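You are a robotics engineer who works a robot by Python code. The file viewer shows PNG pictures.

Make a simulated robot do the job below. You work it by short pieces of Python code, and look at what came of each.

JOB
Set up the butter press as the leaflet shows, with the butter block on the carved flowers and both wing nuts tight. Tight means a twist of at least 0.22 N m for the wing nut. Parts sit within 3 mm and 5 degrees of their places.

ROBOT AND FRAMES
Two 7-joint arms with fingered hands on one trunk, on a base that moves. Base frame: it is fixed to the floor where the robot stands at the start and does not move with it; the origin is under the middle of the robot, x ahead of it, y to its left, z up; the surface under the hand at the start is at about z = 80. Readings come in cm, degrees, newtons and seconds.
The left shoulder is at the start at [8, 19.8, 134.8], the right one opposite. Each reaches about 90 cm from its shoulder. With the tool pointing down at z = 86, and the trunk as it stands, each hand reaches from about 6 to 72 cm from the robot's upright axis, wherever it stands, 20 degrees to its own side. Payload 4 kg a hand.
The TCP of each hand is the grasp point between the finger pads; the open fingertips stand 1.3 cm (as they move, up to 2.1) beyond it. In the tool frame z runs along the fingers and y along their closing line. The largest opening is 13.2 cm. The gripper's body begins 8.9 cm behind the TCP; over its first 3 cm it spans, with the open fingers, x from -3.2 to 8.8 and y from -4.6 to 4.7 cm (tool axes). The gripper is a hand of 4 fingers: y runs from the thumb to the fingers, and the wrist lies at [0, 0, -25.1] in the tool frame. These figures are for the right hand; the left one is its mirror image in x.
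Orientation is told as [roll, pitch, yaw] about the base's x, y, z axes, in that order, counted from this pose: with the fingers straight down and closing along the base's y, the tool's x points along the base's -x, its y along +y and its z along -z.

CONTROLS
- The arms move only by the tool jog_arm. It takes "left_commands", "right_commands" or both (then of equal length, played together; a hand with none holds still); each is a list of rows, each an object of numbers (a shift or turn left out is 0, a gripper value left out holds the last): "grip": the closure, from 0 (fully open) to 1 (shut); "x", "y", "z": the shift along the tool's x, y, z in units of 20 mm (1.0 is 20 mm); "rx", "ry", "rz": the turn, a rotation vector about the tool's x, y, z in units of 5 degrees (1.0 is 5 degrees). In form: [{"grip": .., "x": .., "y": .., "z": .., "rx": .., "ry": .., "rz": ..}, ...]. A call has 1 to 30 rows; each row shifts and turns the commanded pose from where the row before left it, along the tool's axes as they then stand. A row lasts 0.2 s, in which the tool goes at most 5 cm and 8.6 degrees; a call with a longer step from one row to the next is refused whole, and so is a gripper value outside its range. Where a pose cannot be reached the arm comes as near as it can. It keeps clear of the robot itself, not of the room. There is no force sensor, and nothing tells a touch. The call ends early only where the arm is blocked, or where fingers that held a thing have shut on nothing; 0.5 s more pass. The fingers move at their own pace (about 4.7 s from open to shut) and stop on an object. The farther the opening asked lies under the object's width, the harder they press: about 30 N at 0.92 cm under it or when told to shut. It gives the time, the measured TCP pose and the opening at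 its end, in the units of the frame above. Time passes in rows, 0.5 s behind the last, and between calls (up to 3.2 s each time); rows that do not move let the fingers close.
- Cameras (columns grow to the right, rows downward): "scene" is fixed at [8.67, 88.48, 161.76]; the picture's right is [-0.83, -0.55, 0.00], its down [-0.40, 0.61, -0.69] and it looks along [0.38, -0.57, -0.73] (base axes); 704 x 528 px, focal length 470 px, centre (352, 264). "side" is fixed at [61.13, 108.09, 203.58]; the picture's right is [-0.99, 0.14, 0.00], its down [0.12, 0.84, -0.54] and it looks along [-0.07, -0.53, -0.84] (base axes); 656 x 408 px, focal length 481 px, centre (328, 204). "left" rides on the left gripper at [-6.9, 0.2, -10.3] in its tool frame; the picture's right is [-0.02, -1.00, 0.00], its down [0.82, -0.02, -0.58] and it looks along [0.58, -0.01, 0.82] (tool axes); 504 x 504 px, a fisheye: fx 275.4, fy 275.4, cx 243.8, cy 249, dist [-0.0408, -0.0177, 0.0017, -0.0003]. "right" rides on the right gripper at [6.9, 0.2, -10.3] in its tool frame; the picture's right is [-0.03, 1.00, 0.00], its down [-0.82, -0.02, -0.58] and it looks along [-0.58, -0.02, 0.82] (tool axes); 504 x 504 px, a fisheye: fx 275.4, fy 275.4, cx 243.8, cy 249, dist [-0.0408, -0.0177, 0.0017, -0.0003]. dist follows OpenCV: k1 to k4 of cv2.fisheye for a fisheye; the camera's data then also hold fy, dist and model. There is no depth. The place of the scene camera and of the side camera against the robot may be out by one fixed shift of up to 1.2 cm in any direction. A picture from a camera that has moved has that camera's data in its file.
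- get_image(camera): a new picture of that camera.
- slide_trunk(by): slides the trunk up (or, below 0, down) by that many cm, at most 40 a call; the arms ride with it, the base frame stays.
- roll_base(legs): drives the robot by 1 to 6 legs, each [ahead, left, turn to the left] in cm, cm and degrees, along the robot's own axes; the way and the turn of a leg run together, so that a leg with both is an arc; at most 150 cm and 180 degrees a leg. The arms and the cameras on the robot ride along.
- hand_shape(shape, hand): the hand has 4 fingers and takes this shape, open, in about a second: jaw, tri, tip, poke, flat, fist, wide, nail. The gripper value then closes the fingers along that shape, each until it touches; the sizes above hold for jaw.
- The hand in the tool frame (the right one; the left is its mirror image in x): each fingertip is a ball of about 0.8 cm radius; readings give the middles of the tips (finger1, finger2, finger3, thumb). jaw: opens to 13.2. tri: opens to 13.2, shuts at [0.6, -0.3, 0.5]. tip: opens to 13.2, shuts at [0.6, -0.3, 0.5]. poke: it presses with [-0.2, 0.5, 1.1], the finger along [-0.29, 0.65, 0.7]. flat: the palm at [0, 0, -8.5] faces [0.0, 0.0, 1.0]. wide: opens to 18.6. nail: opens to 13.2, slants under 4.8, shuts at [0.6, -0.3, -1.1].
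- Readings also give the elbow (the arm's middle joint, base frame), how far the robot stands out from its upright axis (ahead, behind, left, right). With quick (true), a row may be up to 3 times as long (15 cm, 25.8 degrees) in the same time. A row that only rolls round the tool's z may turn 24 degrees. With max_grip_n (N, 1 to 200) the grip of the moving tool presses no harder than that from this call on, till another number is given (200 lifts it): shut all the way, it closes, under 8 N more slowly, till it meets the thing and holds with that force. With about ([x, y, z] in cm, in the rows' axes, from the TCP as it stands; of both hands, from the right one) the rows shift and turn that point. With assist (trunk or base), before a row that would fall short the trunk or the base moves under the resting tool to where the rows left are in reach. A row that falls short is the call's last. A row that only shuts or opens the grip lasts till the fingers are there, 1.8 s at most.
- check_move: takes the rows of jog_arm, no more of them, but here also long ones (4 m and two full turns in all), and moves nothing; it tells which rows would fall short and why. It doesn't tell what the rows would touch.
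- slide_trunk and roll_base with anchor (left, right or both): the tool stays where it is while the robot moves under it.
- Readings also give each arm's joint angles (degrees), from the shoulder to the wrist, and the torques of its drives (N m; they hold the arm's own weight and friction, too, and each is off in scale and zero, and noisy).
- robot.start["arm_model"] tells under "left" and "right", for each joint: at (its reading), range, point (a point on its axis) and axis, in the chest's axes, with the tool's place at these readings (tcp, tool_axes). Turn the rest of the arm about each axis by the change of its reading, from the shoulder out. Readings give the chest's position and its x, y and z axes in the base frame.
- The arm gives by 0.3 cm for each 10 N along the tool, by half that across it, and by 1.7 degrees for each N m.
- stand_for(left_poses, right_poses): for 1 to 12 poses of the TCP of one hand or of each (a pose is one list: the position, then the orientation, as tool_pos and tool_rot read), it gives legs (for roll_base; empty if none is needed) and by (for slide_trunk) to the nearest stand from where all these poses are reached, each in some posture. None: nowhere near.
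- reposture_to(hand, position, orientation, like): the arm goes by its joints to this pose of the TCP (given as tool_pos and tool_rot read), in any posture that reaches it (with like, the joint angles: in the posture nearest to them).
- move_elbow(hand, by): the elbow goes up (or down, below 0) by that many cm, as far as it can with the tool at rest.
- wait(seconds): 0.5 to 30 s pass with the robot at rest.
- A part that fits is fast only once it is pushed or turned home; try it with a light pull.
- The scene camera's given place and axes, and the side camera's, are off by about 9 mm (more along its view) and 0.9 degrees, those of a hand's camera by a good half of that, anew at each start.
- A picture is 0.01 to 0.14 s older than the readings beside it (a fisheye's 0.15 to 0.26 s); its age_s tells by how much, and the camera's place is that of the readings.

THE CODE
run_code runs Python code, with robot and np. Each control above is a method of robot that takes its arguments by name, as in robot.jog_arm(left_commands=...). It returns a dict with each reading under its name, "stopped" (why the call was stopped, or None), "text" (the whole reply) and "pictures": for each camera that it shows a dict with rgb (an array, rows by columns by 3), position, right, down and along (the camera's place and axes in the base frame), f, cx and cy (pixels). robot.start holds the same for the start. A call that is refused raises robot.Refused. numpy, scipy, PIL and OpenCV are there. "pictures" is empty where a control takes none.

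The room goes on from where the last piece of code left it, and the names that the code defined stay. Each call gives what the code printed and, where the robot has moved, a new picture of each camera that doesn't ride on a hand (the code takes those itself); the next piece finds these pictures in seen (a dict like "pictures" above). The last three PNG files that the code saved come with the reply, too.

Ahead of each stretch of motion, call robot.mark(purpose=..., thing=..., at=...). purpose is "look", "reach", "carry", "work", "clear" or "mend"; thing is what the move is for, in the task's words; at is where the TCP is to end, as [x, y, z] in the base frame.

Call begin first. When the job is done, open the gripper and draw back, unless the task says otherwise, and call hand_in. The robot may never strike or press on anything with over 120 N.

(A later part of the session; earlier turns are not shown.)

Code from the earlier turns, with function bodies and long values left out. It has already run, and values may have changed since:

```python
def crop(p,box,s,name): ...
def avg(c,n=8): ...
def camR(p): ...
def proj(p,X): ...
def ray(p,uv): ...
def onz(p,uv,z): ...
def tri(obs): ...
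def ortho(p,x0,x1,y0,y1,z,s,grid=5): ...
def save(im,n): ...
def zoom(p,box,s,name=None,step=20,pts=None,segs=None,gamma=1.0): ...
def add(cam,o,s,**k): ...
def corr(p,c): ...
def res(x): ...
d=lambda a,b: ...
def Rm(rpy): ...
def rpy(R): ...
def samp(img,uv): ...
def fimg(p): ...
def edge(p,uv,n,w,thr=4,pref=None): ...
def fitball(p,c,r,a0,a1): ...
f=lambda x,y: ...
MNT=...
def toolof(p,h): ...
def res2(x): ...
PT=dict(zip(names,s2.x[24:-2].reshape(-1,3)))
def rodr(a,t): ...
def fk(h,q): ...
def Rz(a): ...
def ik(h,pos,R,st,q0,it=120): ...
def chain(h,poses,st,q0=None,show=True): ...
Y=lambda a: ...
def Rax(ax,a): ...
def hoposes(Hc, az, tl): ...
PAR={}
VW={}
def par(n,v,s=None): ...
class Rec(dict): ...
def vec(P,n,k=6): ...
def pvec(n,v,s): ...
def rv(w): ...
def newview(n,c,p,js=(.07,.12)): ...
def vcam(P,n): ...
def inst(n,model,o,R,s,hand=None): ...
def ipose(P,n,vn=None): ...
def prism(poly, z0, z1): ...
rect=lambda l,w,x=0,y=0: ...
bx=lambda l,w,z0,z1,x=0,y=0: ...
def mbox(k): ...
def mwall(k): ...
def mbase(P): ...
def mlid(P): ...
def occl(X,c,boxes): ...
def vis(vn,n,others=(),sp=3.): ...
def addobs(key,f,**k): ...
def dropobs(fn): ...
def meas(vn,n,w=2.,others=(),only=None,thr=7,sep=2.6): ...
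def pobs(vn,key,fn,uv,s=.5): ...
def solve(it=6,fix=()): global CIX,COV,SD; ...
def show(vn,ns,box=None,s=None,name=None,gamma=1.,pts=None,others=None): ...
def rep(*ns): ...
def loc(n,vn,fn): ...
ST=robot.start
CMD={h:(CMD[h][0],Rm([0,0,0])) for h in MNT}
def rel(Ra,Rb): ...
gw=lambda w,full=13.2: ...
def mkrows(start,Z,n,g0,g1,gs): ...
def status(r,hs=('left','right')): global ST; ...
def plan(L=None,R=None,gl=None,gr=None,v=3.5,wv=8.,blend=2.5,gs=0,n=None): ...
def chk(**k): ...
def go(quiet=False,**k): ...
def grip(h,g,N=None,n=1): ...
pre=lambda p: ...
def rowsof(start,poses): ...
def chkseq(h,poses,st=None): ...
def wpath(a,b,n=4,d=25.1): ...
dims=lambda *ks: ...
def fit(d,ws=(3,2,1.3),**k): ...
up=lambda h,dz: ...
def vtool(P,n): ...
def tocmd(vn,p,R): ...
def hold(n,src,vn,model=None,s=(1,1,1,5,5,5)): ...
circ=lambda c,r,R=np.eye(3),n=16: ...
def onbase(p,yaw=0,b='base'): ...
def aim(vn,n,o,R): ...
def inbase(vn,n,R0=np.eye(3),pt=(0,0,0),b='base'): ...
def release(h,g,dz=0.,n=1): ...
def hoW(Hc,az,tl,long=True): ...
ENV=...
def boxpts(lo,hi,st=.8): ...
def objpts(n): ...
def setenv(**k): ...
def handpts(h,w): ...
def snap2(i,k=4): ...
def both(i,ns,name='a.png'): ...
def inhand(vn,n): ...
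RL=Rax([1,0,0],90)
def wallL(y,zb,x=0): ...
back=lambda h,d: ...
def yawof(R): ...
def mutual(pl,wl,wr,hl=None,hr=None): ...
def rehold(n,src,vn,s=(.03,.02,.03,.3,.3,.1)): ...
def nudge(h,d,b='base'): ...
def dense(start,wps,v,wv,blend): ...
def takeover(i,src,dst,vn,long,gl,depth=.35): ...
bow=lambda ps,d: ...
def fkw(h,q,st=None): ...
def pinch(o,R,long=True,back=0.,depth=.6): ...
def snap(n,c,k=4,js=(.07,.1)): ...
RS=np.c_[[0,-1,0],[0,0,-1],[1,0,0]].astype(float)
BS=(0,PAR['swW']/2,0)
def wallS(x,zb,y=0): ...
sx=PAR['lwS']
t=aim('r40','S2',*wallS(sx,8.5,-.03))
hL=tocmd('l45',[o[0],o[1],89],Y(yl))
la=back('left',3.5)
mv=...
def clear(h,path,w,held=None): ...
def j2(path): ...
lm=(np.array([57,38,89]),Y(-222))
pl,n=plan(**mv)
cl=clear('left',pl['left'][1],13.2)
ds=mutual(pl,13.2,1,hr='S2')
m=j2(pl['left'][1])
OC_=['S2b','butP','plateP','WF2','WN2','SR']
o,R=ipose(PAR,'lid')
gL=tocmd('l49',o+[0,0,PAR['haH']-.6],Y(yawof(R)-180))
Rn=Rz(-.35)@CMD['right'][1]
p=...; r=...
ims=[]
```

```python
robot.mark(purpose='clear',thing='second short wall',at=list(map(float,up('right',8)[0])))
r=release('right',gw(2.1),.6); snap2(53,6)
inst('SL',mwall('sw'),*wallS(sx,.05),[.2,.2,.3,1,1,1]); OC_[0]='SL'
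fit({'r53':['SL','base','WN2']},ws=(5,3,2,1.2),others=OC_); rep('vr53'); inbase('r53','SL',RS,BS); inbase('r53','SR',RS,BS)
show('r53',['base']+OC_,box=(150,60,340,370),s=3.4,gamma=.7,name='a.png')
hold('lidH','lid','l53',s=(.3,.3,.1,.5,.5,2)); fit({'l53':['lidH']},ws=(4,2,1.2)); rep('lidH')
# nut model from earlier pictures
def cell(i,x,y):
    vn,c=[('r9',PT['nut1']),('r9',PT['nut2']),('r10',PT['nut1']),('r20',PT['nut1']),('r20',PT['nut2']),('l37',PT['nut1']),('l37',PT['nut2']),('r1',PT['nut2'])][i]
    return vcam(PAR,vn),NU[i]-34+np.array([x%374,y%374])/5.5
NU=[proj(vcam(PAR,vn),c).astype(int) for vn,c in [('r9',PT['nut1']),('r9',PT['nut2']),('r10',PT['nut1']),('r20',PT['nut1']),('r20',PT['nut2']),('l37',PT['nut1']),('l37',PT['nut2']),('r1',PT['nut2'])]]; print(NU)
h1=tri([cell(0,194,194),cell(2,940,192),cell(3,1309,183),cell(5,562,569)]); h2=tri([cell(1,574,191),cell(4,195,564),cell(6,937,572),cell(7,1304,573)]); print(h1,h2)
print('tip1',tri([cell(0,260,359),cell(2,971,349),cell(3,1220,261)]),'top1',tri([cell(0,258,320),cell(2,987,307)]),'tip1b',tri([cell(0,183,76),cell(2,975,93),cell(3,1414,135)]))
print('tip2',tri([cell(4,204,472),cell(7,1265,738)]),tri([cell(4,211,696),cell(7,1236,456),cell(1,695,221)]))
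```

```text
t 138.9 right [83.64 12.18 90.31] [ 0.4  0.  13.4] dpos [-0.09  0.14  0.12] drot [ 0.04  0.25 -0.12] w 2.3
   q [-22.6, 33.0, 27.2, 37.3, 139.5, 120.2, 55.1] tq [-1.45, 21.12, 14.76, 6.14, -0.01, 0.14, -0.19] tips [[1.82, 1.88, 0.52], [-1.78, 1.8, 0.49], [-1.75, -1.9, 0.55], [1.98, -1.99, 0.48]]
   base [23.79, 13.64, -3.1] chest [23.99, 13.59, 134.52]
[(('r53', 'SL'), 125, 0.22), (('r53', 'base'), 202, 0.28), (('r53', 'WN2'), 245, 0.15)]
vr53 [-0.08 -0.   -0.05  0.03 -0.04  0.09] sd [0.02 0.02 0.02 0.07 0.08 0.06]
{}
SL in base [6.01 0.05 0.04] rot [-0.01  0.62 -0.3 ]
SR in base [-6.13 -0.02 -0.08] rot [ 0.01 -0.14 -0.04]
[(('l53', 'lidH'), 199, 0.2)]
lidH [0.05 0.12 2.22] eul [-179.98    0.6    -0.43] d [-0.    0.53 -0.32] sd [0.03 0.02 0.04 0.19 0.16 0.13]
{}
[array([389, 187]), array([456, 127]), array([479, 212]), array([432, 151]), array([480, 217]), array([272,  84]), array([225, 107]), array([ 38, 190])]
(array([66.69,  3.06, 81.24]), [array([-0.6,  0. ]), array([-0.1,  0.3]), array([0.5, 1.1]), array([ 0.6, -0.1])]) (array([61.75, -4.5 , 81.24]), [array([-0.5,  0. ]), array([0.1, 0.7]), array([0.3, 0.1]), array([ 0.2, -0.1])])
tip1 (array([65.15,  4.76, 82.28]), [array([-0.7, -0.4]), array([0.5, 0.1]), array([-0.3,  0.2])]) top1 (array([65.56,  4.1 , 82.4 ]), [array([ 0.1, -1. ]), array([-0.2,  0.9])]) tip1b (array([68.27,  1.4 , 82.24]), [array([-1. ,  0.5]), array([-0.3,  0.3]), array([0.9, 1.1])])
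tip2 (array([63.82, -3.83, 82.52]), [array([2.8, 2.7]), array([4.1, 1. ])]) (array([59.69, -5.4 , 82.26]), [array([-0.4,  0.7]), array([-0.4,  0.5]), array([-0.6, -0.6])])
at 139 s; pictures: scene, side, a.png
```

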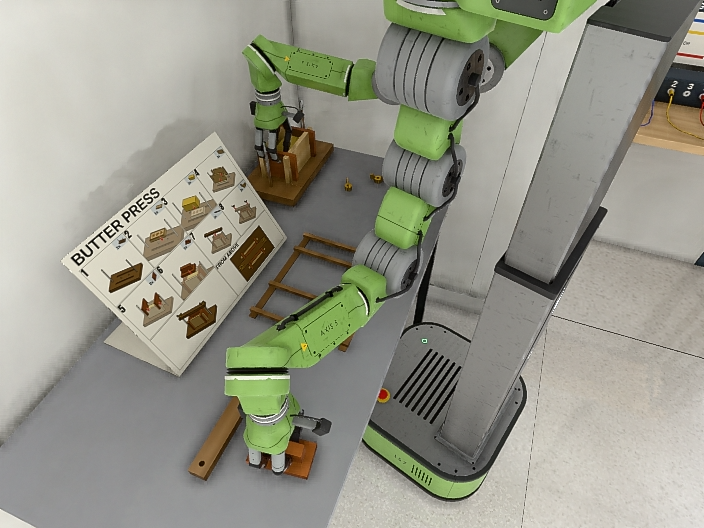

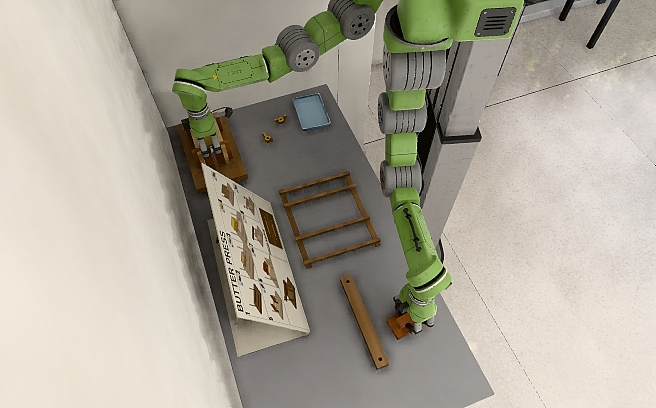

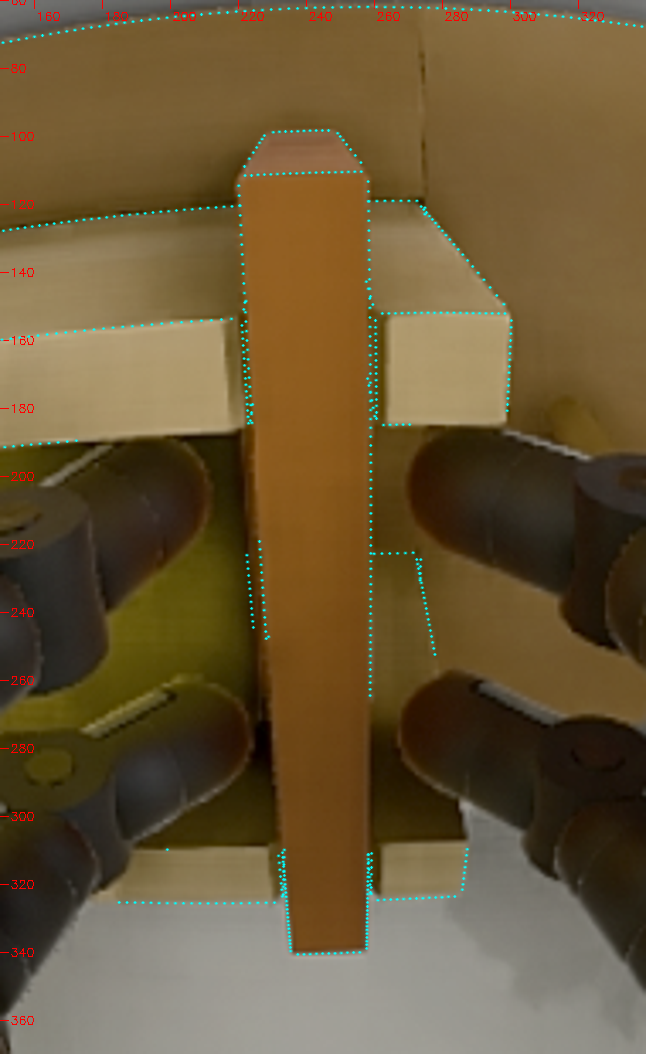

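```python
setenv(press=['base','butP','WF2','WN2','SR','SL']); ENV['bar']=objpts('bar')
N1=np.array([66.69,3.06,81.24]); N2=np.array([61.75,-4.5,81.24])
a=up('right',8.3); hR=tocmd('r13',[*N2[:2],86.5],Y(202)); 
Rp=[(*up('right',2),1.5),(*a,3),([74,5,97],Y(55)),([65,-3,91],Y(130)),hR]
RB=Rz(0)
def lidat(z,y=0,x=0): return onbase([x,y,z+PAR['liH']])
b=aim('l53','lidH',*lidat(10,9,1)); c=aim('l53','lidH',*lidat(9.8)); t=aim('l53','lidH',*lidat(8.7)); print(rpy(t[1]))
Lp=[(*up('left',4),2),([46,62,89],Y(-145)),([55,49,89.5],Y(-128)),([60,35,91],Y(-110)),([67,19,95],Y(-92)),b,c,(*t,1.5)]
mv=dict(L=Lp,R=Rp,gr=gw(2.8),gs=.4,v=4,wv=8.3)
pl,n=plan(**mv); cl=clear('left',pl['left'][1],2,'lidH'); cr=clear('right',pl['right'][1][7:],2.3); r=chk(**mv); ds=mutual(pl,2,2.5,hl='lidH'); m=j2(pl['left'][1])
print(np.array([(p-CMD['right'][0])@ipose(PAR,'base')[1] for p,R in pl['right'][1][:8]]))
```

```text
[  0.21  -0.67 -76.87]
left 30 rows, clearance {'leaflet': (4.3, 19), 'rods': (5.2, 26), 'press': (0.7, 30), 'rack': (4.2, 9), 'bar': (2.8, 5)}
right 23 rows, clearance {'leaflet': (14.7, 1), 'rods': (4.7, 1), 'press': (5.2, 2), 'rack': (18.4, 23), 'bar': (52.8, 2)}
30 rows: every row is in reach
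left fingertips at the last pose, as now bent (base frame): [[87.2, 4.8, 94.8], [86.4, 8.3, 94.6], [83.3, 7.6, 94.6], [84.1, 4.0, 94.6]]
right fingertips at the last pose, as now bent (base frame): [[64.3, -5.3, 85.9], [61.0, -6.6, 85.9], [59.6, -3.2, 86.0], [63.0, -1.7, 85.9]]
mutual [65.3, 65.2, 64.7, 63.0, 60.1, 56.7, 53.4, 49.9, 46.1, 42.6, 39.5, 36.6, 33.7, 30.5, 27.6, 24.8, 22.2, 18.7, 15.5, 12.8, 9.4, 6.5, 5.0, 6.5, 8.3, 9.0, 10.9, 12.1, 12.3, 12.4]
J1,J2,J6 [(90, -5, -138), (90, -6, -141), (89, -7, -145), (87, -10, -149), (82, -15, -150), (76, -19, -151), (70, -23, -151), (64, -27, -150), (57, -32, -149), (50, -35, -147), (43, -38, -146), (35, -41, -145), (27, -44, -144), (19, -46, -143), (11, -47, -142), (4, -47, -142), (-2, -45, -142), (-8, -42, -142), (-13, -38, -142), (-17, -32, -142), (-20, -24, -141), (-23, -15, -138), (-25, -5, -136), (-27, 4, -133), (-27, 14, -129), (-25, 25, -125), (-24, 33, -121), (-23, 37, -118), (-23, 38, -117), (-23, 38, -117)]
[[-0.   -0.    0.27]
 [-0.   -0.    1.1 ]
 [-0.   -0.    2.65]
 [-0.   -0.    4.57]
 [-0.04  0.09  6.54]
 [-0.38  0.93  7.71]
 [-1.08  2.63  7.95]
 [-1.98  4.82  7.65]]
at 139 s; pictures: scene, side
```

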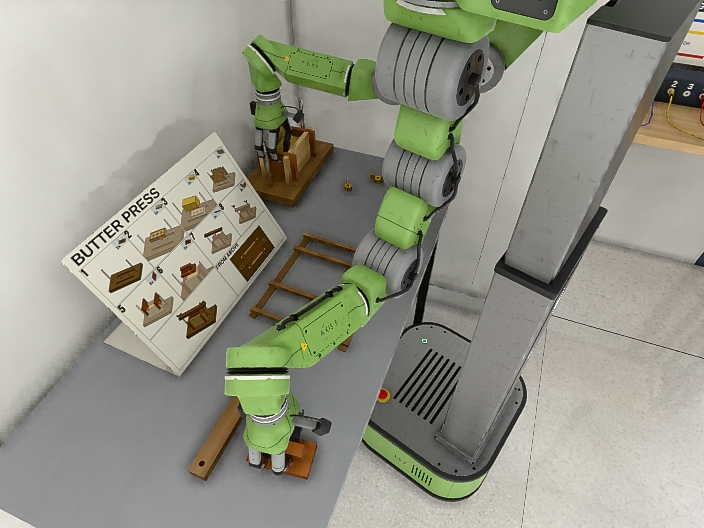

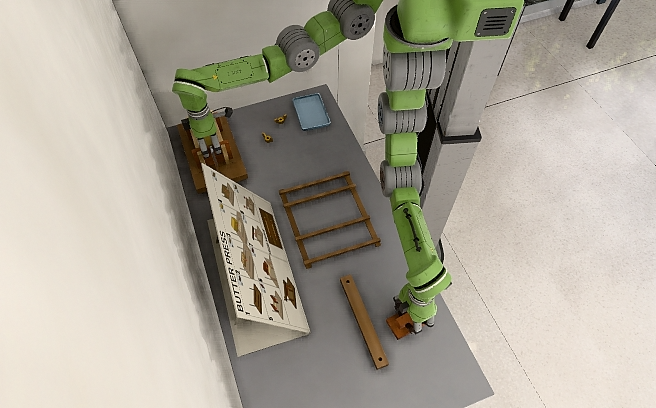

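```python
def j2(path,dz=0):
    q=ST['left_joint angles']; out=[]; st=(23.55,13.2,-3.2,ST['chest position'][2]-135+dz)
    for p,R in path: q,e,_=ik('left',p,R,st,q); out.append((int(q[0]),int(q[1])))
    print('J1,J2',out,'last',np.round(q),round(e,2)); return min([b for a,b in out if a>0]+[0])
keep=dict(CMD); DZ=5.
for h in MNT: CMD[h]=up(h,DZ)
Lp=[([47,62,88],Y(-155)),([56.5,50,88],Y(-148)),([61.5,35,88],Y(-135)),([67,19,92.5],Y(-105)),b,c,(*t,1.5)]
Rp=[(*a,1.5),([74,4,97],Y(60)),([65,-4,91],Y(135)),hR,(*hR,2)]
mv=dict(L=Lp,R=Rp,gr=gw(2.8),gs=.3,v=3.8,wv=8.3)
pl,n=plan(**mv); cl=clear('left',pl['left'][1],2,'lidH'); cr=clear('right',pl['right'][1],2.3); ds=mutual(pl,2,2.5,hl='lidH'); m=j2(pl['left'][1]+[(t[0]-[0,0,3.2],t[1])],DZ)
r=robot.check_move(left_commands=pl['left'][0][:29]+[{'z':1.7}],right_commands=pl['right'][0][:29]+[{'z':0}]); print(r['text'])
CMD.update(keep)
```

```text
left 29 rows, clearance {'leaflet': (1.2, 15), 'rods': (5.2, 25), 'press': (0.7, 29), 'rack': (3.0, 12), 'bar': (2.5, 7)}
right 29 rows, clearance {'leaflet': (12.2, 2), 'rods': (1.3, 1), 'press': (3.5, 1), 'rack': (18.4, 27), 'bar': (51.7, 1)}
mutual [64.6, 62.8, 59.8, 56.7, 53.9, 50.7, 47.6, 44.6, 41.9, 39.4, 36.9, 34.5, 32.1, 29.3, 25.9, 22.7, 19.0, 15.4, 12.7, 9.9, 7.4, 5.9, 8.4, 7.0, 8.7, 11.1, 12.3, 12.4, 12.4]
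J1,J2 [(89, -6), (86, -8), (81, -11), (75, -13), (69, -16), (63, -18), (57, -21), (50, -23), (43, -24), (36, -26), (29, -27), (22, -29), (15, -29), (8, -29), (1, -28), (-4, -27), (-9, -25), (-14, -22), (-18, -18), (-21, -13), (-24, -6), (-26, 0), (-27, 8), (-27, 17), (-25, 27), (-24, 35), (-23, 40), (-23, 40), (-23, 41), (-23, 44)] last [ -23.   44.   15.   28.   34. -105.   73.] 0.0
every row is in reach
left fingertips at the last pose, as now bent (base frame): [[87.2, 4.8, 86.4], [86.4, 8.3, 86.2], [83.3, 7.6, 86.2], [84.1, 4.1, 86.3]]
right fingertips at the last pose, as now bent (base frame): [[64.3, -5.4, 80.9], [61.0, -6.7, 80.9], [59.6, -3.2, 80.9], [63.0, -1.7, 80.9]]
at 139 s; pictures: scene, side
```

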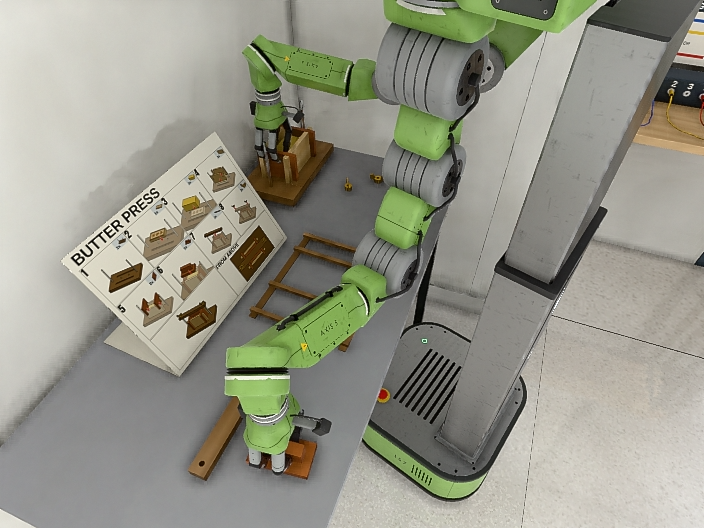

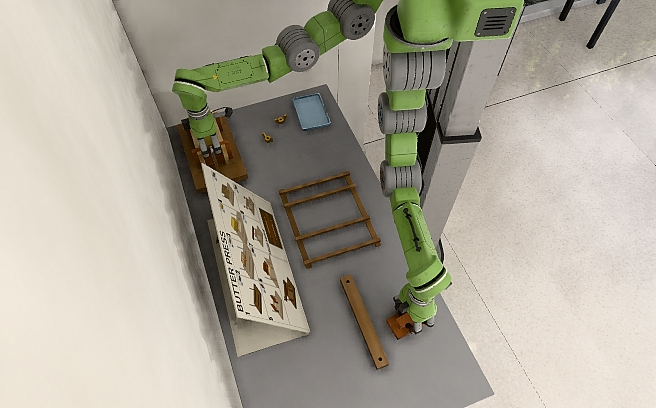

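```python
def mutual(pl,wl,wr,hl=None,hr=None):
    def pts(h,w,hd):
        P=handpts(h,w)
        if hd: X=objpts(hd)[::3]; P=np.r_[P,np.c_[X,np.zeros(len(X))]]
        return P
    a,b=pts('left',wl,hl),pts('right',wr,hr)
    ds=[round(float((np.linalg.norm((a[:,:3]@Rl.T+p1)[:,None]-(b[:,:3]@Rr.T+p2)[None],axis=2)-a[:,3,None]-b[None,:,3]).min()),1) for (p1,Rl),(p2,Rr) in zip(pl['left'][1],pl['right'][1])]; print('mutual',ds); return ds
for h in MNT: CMD[h]=up(h,DZ)
b=aim('l53','lidH',*lidat(10,8,2.5))
Lp=[([46,62,88.5],Y(-155)),([55,50,88.5],Y(-148)),([59,34,89],Y(-132)),([66,20,94],Y(-100)),b,c,(*t,1.5)]
mv=dict(L=Lp,R=Rp,gr=gw(2.8),gs=.3,v=3.8,wv=8.3)
pl,n=plan(**mv); cl=clear('left',pl['left'][1],2,'lidH'); ds=mutual(pl,2,2.5,hl='lidH'); m=j2(pl['left'][1],DZ); r=chk(**mv); CMD.update(keep)
assert 'every row' in r['text'] and cl['leaflet'][0]>3 and m>-37 and min(ds)>2.5
robot.mark(purpose='carry',thing='lid',at=list(map(float,t[0]-[0,0,2.8])))
r=robot.slide_trunk(by=DZ)
for h in MNT: CMD[h]=up(h,DZ)
status(r); assert not r['stopped']
r=go(**mv); snap2(54,6)
OC_=['lidH2','butP','plateP','WF2','WN2','SR','SL']; rehold('lidH2','lidH','l54',s=(.1,.1,.1,.5,.5,.3))
show('l54',['base']+OC_,box=(60,0,440,400),s=2.6,name='a.png'); show('r54',[],box=(0,0,504,504),s=1.6,gamma=.7,name='b.png',pts=[N1,N2])
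```

```text
left 29 rows, clearance {'leaflet': (3.7, 16), 'rods': (4.5, 25), 'press': (0.7, 29), 'rack': (3.5, 8), 'bar': (3.0, 7)}
mutual [62.7, 61.0, 58.1, 54.9, 52.1, 48.9, 45.8, 42.8, 40.0, 37.1, 34.0, 30.9, 27.9, 24.9, 22.0, 19.4, 15.8, 12.3, 9.3, 7.1, 6.2, 6.1, 7.1, 5.2, 6.2, 8.2, 9.2, 9.3, 9.2]
J1,J2 [(89, -6), (86, -8), (82, -11), (76, -14), (70, -17), (64, -20), (58, -22), (51, -25), (44, -27), (37, -29), (30, -31), (23, -34), (15, -35), (7, -35), (0, -34), (-4, -33), (-10, -31), (-14, -27), (-17, -23), (-20, -17), (-22, -9), (-24, -1), (-25, 6), (-25, 16), (-24, 26), (-23, 35), (-23, 40), (-23, 40), (-23, 40)] last [ -23.   41.   23.   28.   37. -112.   76.] 0.0
29 rows: every row is in reach
left fingertips at the last pose, as now bent (base frame): [[87.2, 4.8, 89.8], [86.4, 8.3, 89.7], [83.3, 7.6, 89.6], [84.1, 4.1, 89.7]]
right fingertips at the last pose, as now bent (base frame): [[64.3, -5.4, 80.9], [61.0, -6.7, 80.9], [59.6, -3.2, 80.9], [63.0, -1.7, 80.9]]
t 140.1 left [34.7  69.92 88.71] [   0.1   -0.2 -160.3] dpos [-0.04  0.03  0.01] drot [ 0.02 -0.3  -0.  ] w 1.74
   q [90.6, -5.7, 24.5, 89.2, 52.8, -138.5, -104.9] tq [0.13, 9.47, 9.6, 6.77, 0.07, -0.05, 0.07] tips [[-1.71, 1.7, 0.41], [1.76, 1.64, 0.48], [1.72, -1.56, 0.51], [-1.8, -1.53, 0.5]]
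t 140.1 right [83.67 12.22 95.25] [ 0.5  0.1 13.4] dpos [-0.06  0.18  0.06] drot [-0.06  0.35 -0.12] w 2.18
   q [-22.7, 32.8, 27.6, 36.8, 139.7, 119.9, 55.2] tq [-0.43, 21.04, 16.65, 6.59, 0.11, 0.11, -0.18] tips [[1.82, 1.88, 0.52], [-1.86, 1.86, 0.59], [-1.75, -1.9, 0.55], [1.91, -1.86, 0.52]]
   base [23.79, 13.63, -3.1] chest [23.92, 13.56, 139.4]
t 147.1 left [85.16  6.23 95.18] [  0.1  -0.6 -76.9] dpos [0.05 0.06 0.03] drot [0.11 0.07 0.03] w 1.74
   q [-23.4, 39.5, 25.6, 28.2, 37.6, -113.3, 77.1] tq [-0.22, 21.12, 12.0, 6.23, 0.05, 0.17, 0.03] tips [[-1.71, 1.7, 0.41], [1.76, 1.64, 0.48], [1.72, -1.56, 0.51], [-1.8, -1.53, 0.5]]
t 147.1 right [61.92 -4.07 86.44] [  -0.3    0.  -157.6] dpos [-0.02  0.21 -0.02] drot [ 0.14  0.02 -0.26] w 2.82
   q [-8.0, -45.6, 82.1, 52.3, 145.7, 108.0, -142.2] tq [-1.09, 5.98, 14.59, 6.78, 0.21, 0.14, -0.19] tips [[1.78, 2.24, 0.46], [-1.74, 2.21, 0.5], [-1.84, -2.23, 0.5], [1.91, -2.22, 0.5]]
   base [23.79, 13.63, -3.1] chest [23.97, 13.22, 139.05]
at 147 s; pictures: scene, side, a.png, b.png
```

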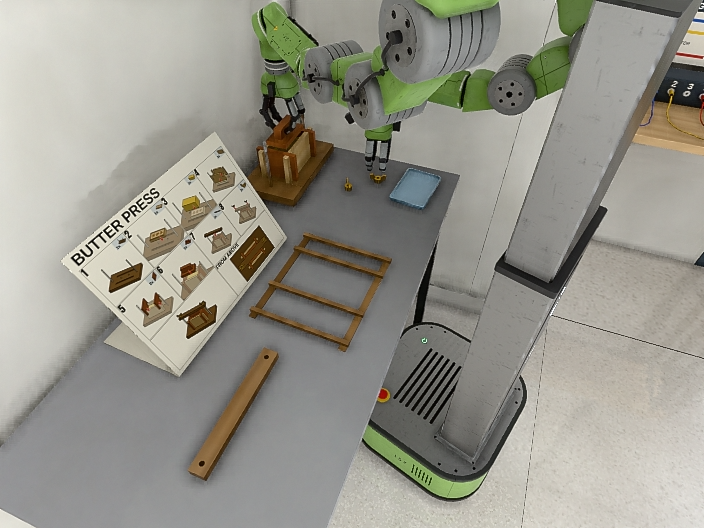

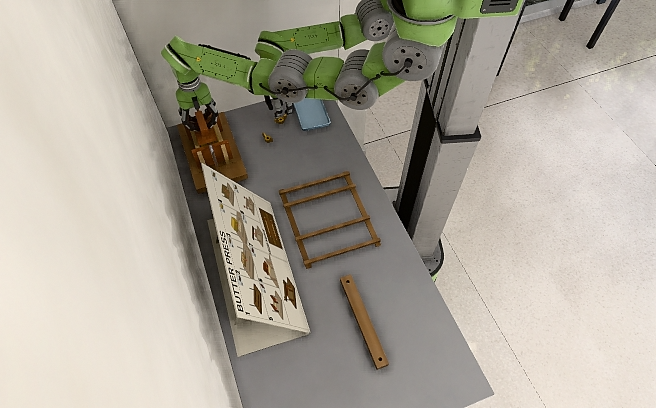

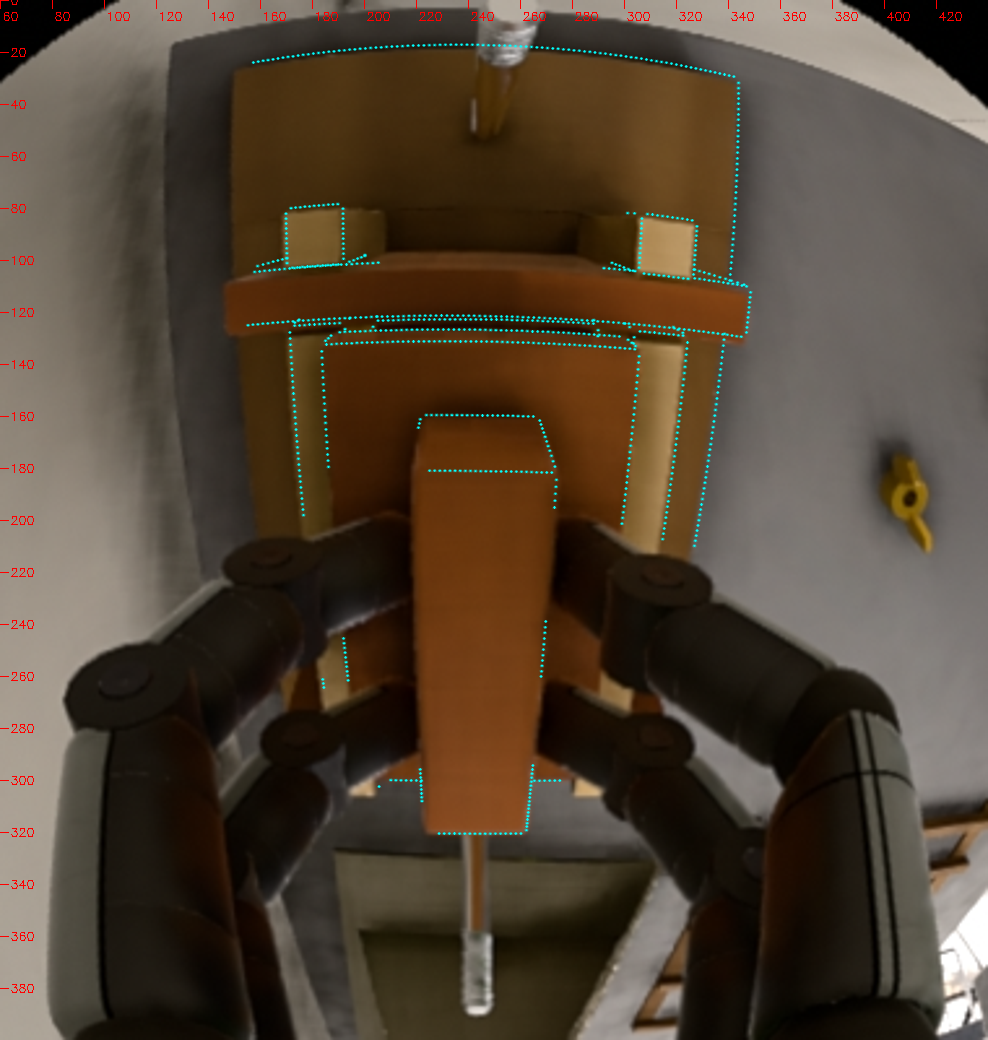

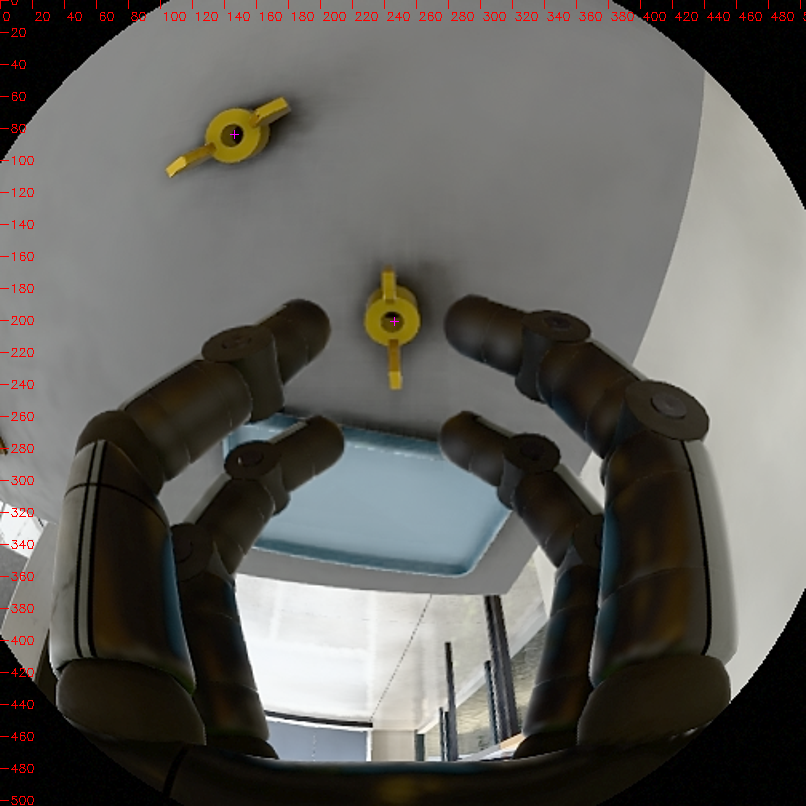

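```python
def unmask(vn): VW[vn]['mask'][:195,100:400]=0; VW[vn]['mask'][296:330,190:300]=0
unmask('l54'); fit({'l54':['lidH2','base','WF2','WN2','SR']},ws=(4,2,1.2),others=OC_,thr=5); rep('lidH2','vl54'); BLd=(0,0,-PAR['liH']); p,w=inbase('l54','lidH2',pt=BLd)
assert abs(p[0])<.5 and abs(p[1])<.5 and p[2]>8.1
t0=aim('l54','lidH2',*lidat(8.35,0,-.03)); t=aim('l54','lidH2',*lidat(7.3,0,-.03))
r=go(L=[(*t0,2),t],v=.4,blend=1); snap('l55','left',4); unmask('l55'); fit({'l55':['lidH2','base','WF2','WN2','SR']},ws=(4,2,1.2),others=OC_,thr=5); p,w=inbase('l55','lidH2',pt=BLd)
if p[2]<7.65:
    r=go(L=[nudge('left',[0,0,5.72-p[2]])],v=.6,blend=1.2); snap('l56','left',6); unmask('l56'); rehold('lidH3','lidH2','l56',s=(.1,.1,.1,.5,.5,.3)); OC_[0]='lidH3'
    fit({'l56':['lidH3','base','WF2','WN2','SR']},ws=(4,2,1.2),others=OC_,thr=5); p,w=inbase('l56','lidH3',pt=BLd); rep('lidH3')
    show('l56',['base']+OC_,box=(60,0,440,440),s=2.2,name='a.png',gamma=.75,pts=[onbase([11,0,13.66])[0],onbase([-11,0,0])[0],onbase([-11,0,11])[0]])
```

```text
[(('l54', 'lidH2'), 178, 0.18), (('l54', 'base'), 174, 0.29), (('l54', 'WF2'), 63, 0.18), (('l54', 'WN2'), 60, 0.15), (('l54', 'SR'), 138, 0.13)]
lidH2 [0.05 0.11 2.19] eul [179.79   0.07  -0.33] d [-0.24 -0.53  0.1 ] sd [0.03 0.02 0.04 0.2  0.24 0.12]
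vl54 [-0.03 -0.1   0.01 -0.08 -0.01  0.03] sd [0.03 0.03 0.03 0.08 0.08 0.07]
{}
lidH2 in base [-0.14 -0.17  8.77] rot [-0.27  0.54 -0.08]
t 148.8 left [84.81  6.14 93.61] [ -0.2  -0.1 -76.8] dpos [-0.13 -0.07 -0.06] drot [0.14 0.03 0.01] w 1.74
   q [-23.6, 40.7, 23.0, 27.3, 36.0, -110.7, 75.9] tq [-0.37, 20.58, 12.29, 7.04, 0.09, 0.0, 0.03] tips [[-1.71, 1.7, 0.41], [1.76, 1.64, 0.48], [1.72, -1.56, 0.51], [-1.87, -1.57, 0.48]]
   base [23.79, 13.63, -3.1] chest [23.98, 13.21, 139.05]
[(('l55', 'lidH2'), 157, 0.38), (('l55', 'base'), 178, 0.18), (('l55', 'WF2'), 87, 0.19), (('l55', 'WN2'), 85, 0.13), (('l55', 'SR'), 174, 0.23)]
lidH2 in base [0.07 0.01 7.3 ] rot [-0.04 -0.02  0.13]
t 149.9 left [84.93  6.12 92.3 ] [  0.   -0.3 -76.7] dpos [-0.01 -0.09  0.21] drot [-0.06 -0.17 -0.09] w 1.75
   q [-23.5, 42.1, 20.0, 26.6, 34.3, -107.3, 74.2] tq [-0.37, 17.93, 9.91, 4.83, 0.03, 0.2, -0.01] tips [[-1.71, 1.7, 0.41], [1.76, 1.64, 0.48], [1.72, -1.56, 0.51], [-1.87, -1.57, 0.48]]
   base [23.79, 13.64, -3.1] chest [23.95, 13.13, 139.03]
[(('l56', 'lidH3'), 125, 0.22), (('l56', 'base'), 178, 0.17), (('l56', 'WF2'), 94, 0.17), (('l56', 'WN2'), 90, 0.09), (('l56', 'SR'), 207, 0.24)]
lidH3 in base [-0.01 -0.03  6.02] rot [-0.28  0.07  0.2 ]
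lidH3 [0.02 0.13 2.19] eul [179.65   0.1   -0.45] d [-0.18 -0.01 -0.05] sd [0.03 0.02 0.04 0.21 0.25 0.14]
{}
at 150 s; pictures: scene, side, a.png
```

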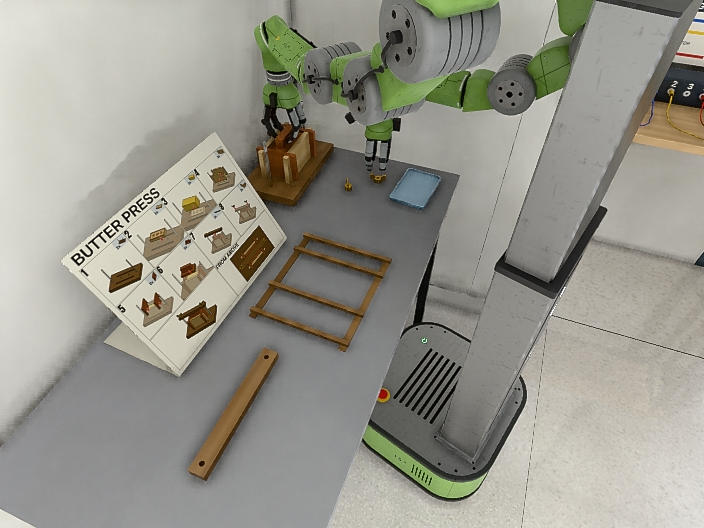

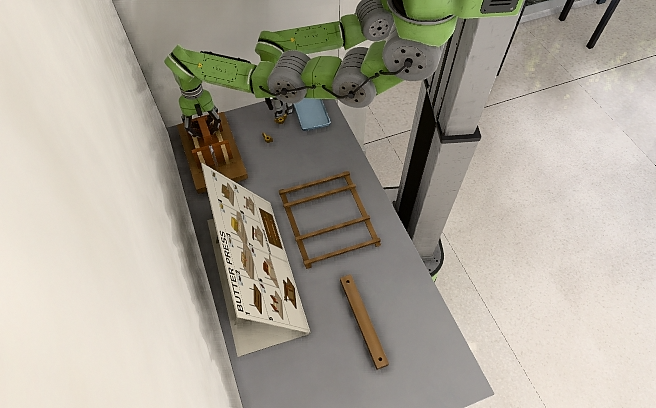

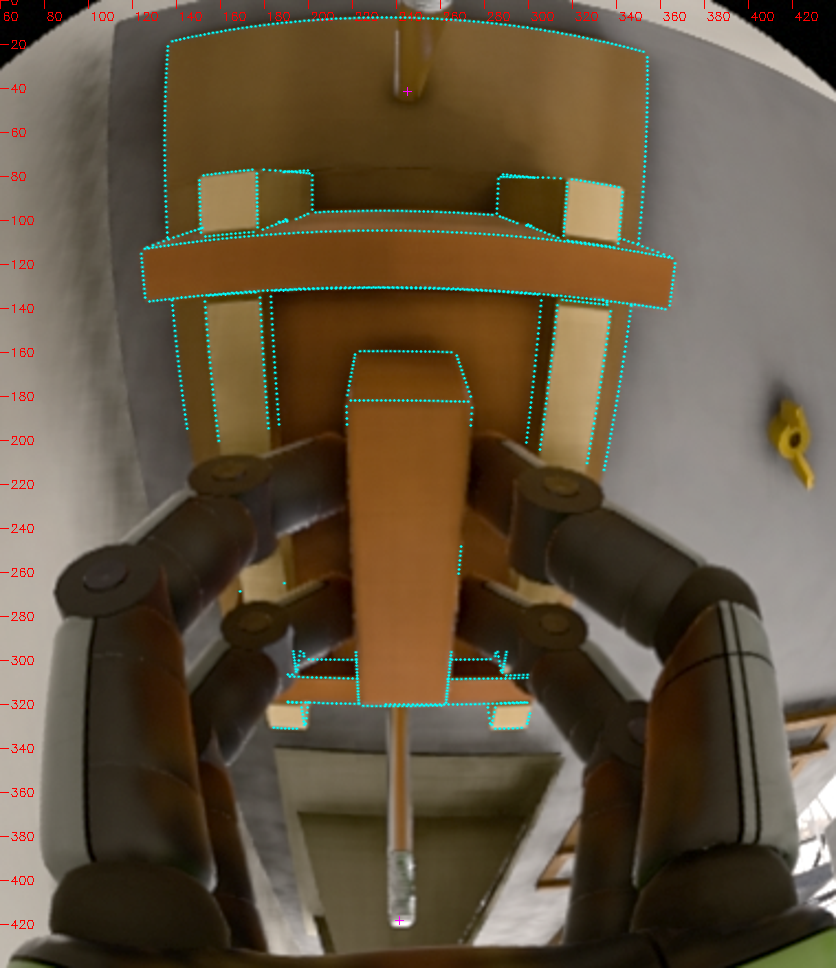

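```python
robot.mark(purpose='clear',thing='lid',at=list(map(float,up('left',4)[0])))
r=release('left',gw(3.4,18.6),.25); snap2(57)
inst('lidP',mlid,*ipose(PAR,'lidH3','l56'),[.2,.2,.2,1,1,1]); OC_[0]='lidP'; unmask('l57'); fit({'l57':['lidP','base','WF2','WN2','SR']},ws=(4,2,1.2),others=OC_,thr=5); inbase('l57','lidP',pt=BLd)
setenv(press=['base','butP','WF2','WN2','SR','SL','lidP'])
# nut model: hub + two wings (x along wings, z up, origin at hub top centre)
WING=np.array([[.8,0],[1.55,1.17],[2.3,1.02],[2.02,-.35],[1.0,-.85]])
def nutsegs(o,R):
    S_=[]
    for r_,z in((1.05,0),(.4,0),(1.05,-1.2)):
        c=circ(o+R@[0,0,z],r_,R,20); S_+=list(zip(c,c[1:]+c[:1]))
    for s in(-1,1):
        for y in(-.21,.21):
            c=[o+R@[s*a,y,b] for a,b in WING]; S_+=list(zip(c[:-1],c[1:]))
    return S_
def nutshow(vn,o,R,half=50,s=7,ov=True):
    q=vcam(PAR,vn); u=proj(q,o).astype(int); return zoom(q,(u[0]-half,u[1]-half,u[0]+half,u[1]+half),s,segs=nutsegs(o,R) if ov else None,gamma=.7)
save(np.vstack([np.hstack([nutshow('r57',N2,Rz(22),ov=v_),nutshow('r57',N1,Rz(132.9),ov=v_)]) for v_ in(False,True)]),'a.png')
```

```text
t 151.2 left [84.89  6.21 92.31] [ -0.1  -0.2 -76.7] dpos [-0.05  0.   -0.03] drot [ 0.04 -0.07 -0.09] w 3.38
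   q [-23.6, 41.9, 20.2, 26.6, 34.4, -107.5, 74.3] tq [-0.37, 19.95, 11.65, 6.28, 0.06, 0.05, 0.02] tips [[-1.72, 2.58, 0.5], [1.82, 2.49, 0.5], [1.77, -2.41, 0.43], [-1.81, -2.45, 0.49]]
   base [23.79, 13.63, -3.1] chest [24.08, 13.22, 139.15]
[(('l57', 'lidP'), 146, 0.27), (('l57', 'base'), 176, 0.17), (('l57', 'WF2'), 92, 0.17), (('l57', 'WN2'), 94, 0.17), (('l57', 'SR'), 205, 0.27)]
lidP in base [-0.    0.05  6.03] rot [-0.14  0.04  0.58]
at 151 s; pictures: scene, side, a.png
```

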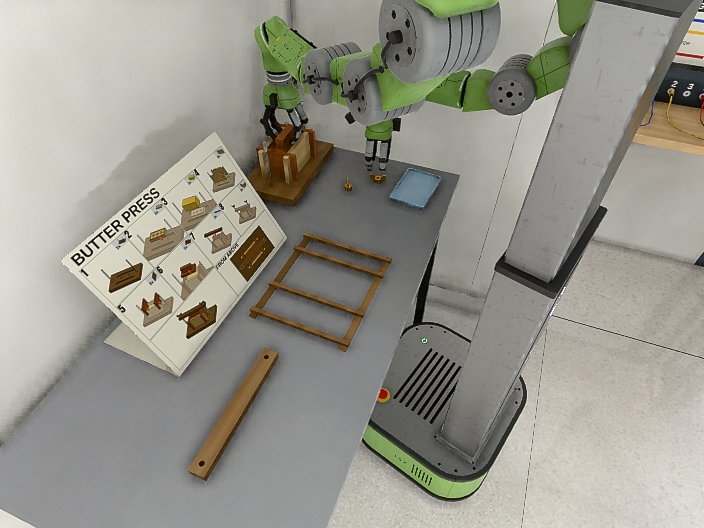

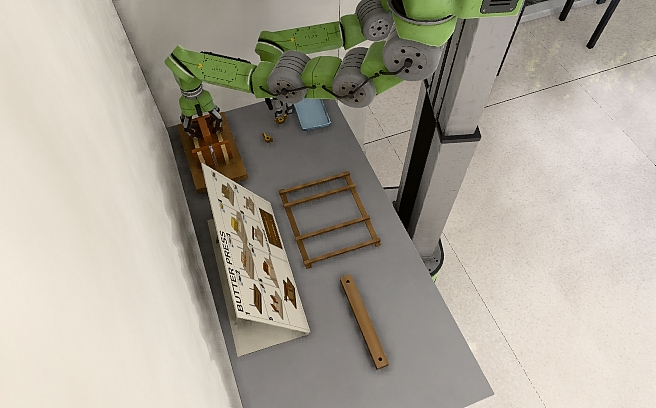

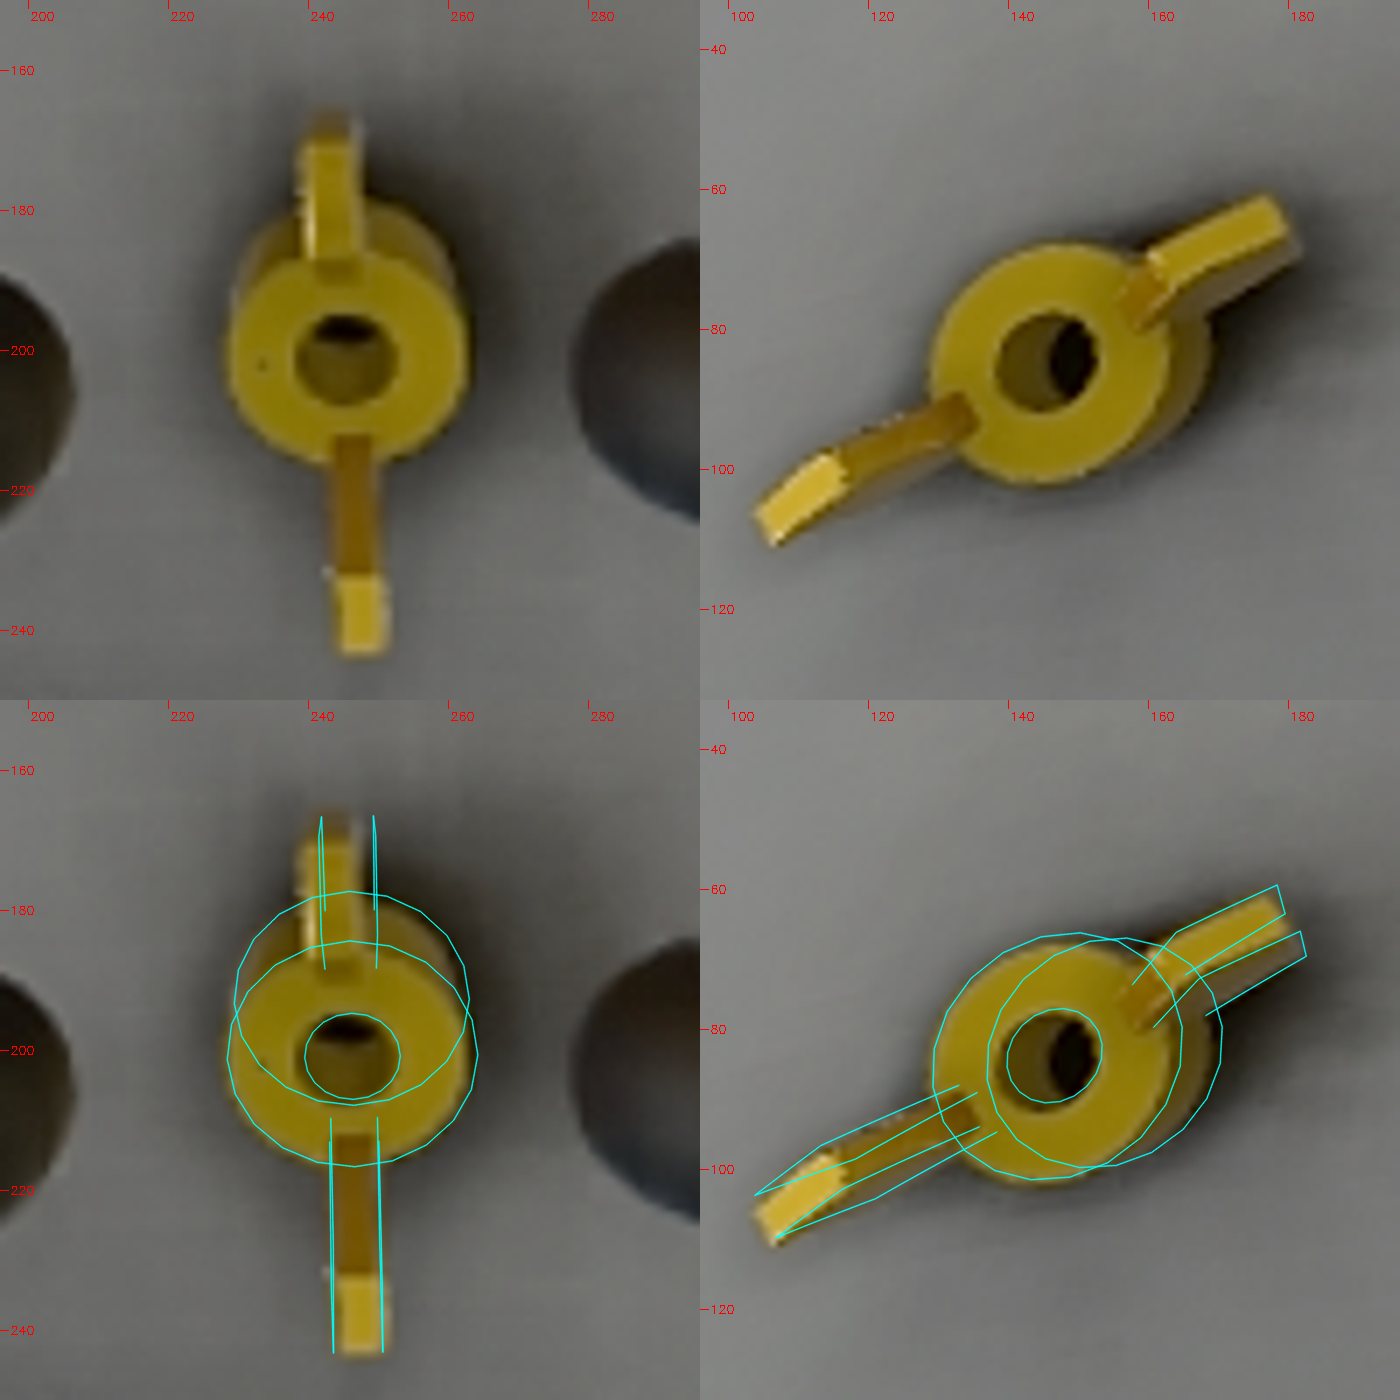

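```python
q=vcam(PAR,'r57'); u0=proj(q,N2).astype(int)-50; N2=onz(q,u0+np.array([346,360])/7,81.24); wt=onz(q,u0+np.array([[329,141],[362,653]])/7,82.26); dv=wt[0]-wt[1]; y2=np.degrees(np.arctan2(dv[1],dv[0])); print(N2,wt.mean(0),y2,np.linalg.norm(dv))
u0=proj(q,N1).astype(int)-50; N1=onz(q,u0+np.array([347,362])/7,81.24); wt=onz(q,u0+np.array([[580,210],[64,530]])/7,82.26); dv=wt[1]-wt[0]; y1=np.degrees(np.arctan2(dv[1],dv[0])); print(N1,wt.mean(0),y1,np.linalg.norm(dv))
gR=tocmd('r57',[*N2[:2],82.1],Y(y2+180))
o,R=ipose(PAR,'bar'); yb_=yawof(R)-180; gB=o-1.0*R[:,0]; hL=tocmd('l50',[*gB[:2],86],Y(yb_))
Lp=[(*up('left',4),2.5),(onbase([2,7,13.5])[0],CMD['left'][1]),([67,20,90],Y(-77)),([60.5,34,86],Y(-77)),([56.5,50,86],Y(-77)),hL]
mv=dict(L=Lp,R=[(*CMD['right'],6),(*gR,4),(*gR,1)],gl=gw(5,18.6),gr=gw(2.0),gs=.4,v=3.8)
pl,n=plan(**mv); cl=clear('left',pl['left'][1][3:],5); ds=mutual(pl,4,2.5); m=j2(pl['left'][1]); r=chk(**mv)
assert 'every row' in r['text'] and cl['leaflet'][0]>2.7 and m>-37 and min(ds)>2.5
robot.mark(purpose='reach',thing='bar (left hand) and first wing nut (right hand)',at=list(map(float,hL[0]-[0,0,4.4])))
r=go(**mv); snap2(58)
show('l58',['bar'],box=(0,0,504,504),s=1.6,name='a.png'); save(np.hstack([nutshow('r58',N2,Rz(y2),80,4.5,ov=v_) for v_ in(False,True)]),'b.png')
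```

```text
[61.7  -4.46 81.24] [61.71 -4.46 82.26] 24.11637132713871 4.568461719654783
[66.63  3.1  81.24] [66.62  3.08 82.26] 134.25100194768535 4.602607026700136
left 23 rows, clearance {'leaflet': (3.3, 9), 'rods': (4.0, 5), 'press': (1.4, 1), 'rack': (3.1, 18), 'bar': (2.6, 20)}
mutual [8.8, 8.8, 8.7, 7.6, 5.5, 4.2, 5.3, 6.7, 7.0, 8.4, 10.9, 13.9, 17.3, 20.4, 23.5, 26.9, 30.5, 34.2, 37.9, 41.5, 44.9, 48.4, 51.8, 55.0, 57.1, 57.8]
J1,J2 [(-23, 42), (-23, 41), (-23, 40), (-24, 34), (-25, 24), (-25, 13), (-24, 4), (-23, -4), (-21, -12), (-18, -19), (-15, -25), (-11, -30), (-6, -34), (0, -37), (6, -38), (13, -39), (21, -38), (29, -37), (36, -35), (43, -32), (50, -30), (56, -26), (62, -23), (67, -18), (70, -15), (71, -14)] last [  71.  -15.   42.   72.   43. -123.  -13.] 0.01
26 rows: every row is in reach
left fingertips at the last pose, as now bent (base frame): [[49.7, 65.9, 85.4], [48.9, 69.4, 85.4], [44.1, 68.3, 85.3], [44.8, 64.7, 85.3]]
right fingertips at the last pose, as now bent (base frame): [[64.3, -5.7, 81.6], [60.9, -7.1, 81.5], [59.2, -3.2, 81.5], [62.6, -1.7, 81.5]]
Traceback (most recent call last):
  File "code77", line 9, in <module>
    assert 'every row' in r['text'] and cl['leaflet'][0]>2.7 and m>-37 and min(ds)>2.5
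           ^^^^^^^^^^^^^^^^^^^^^^^^^^^^^^^^^^^^^^^^^^^^^^^^^^^^^^^^^^^^^^^^^^^^^^^^^^^
AssertionError
at 151 s; pictures: scene, side
```

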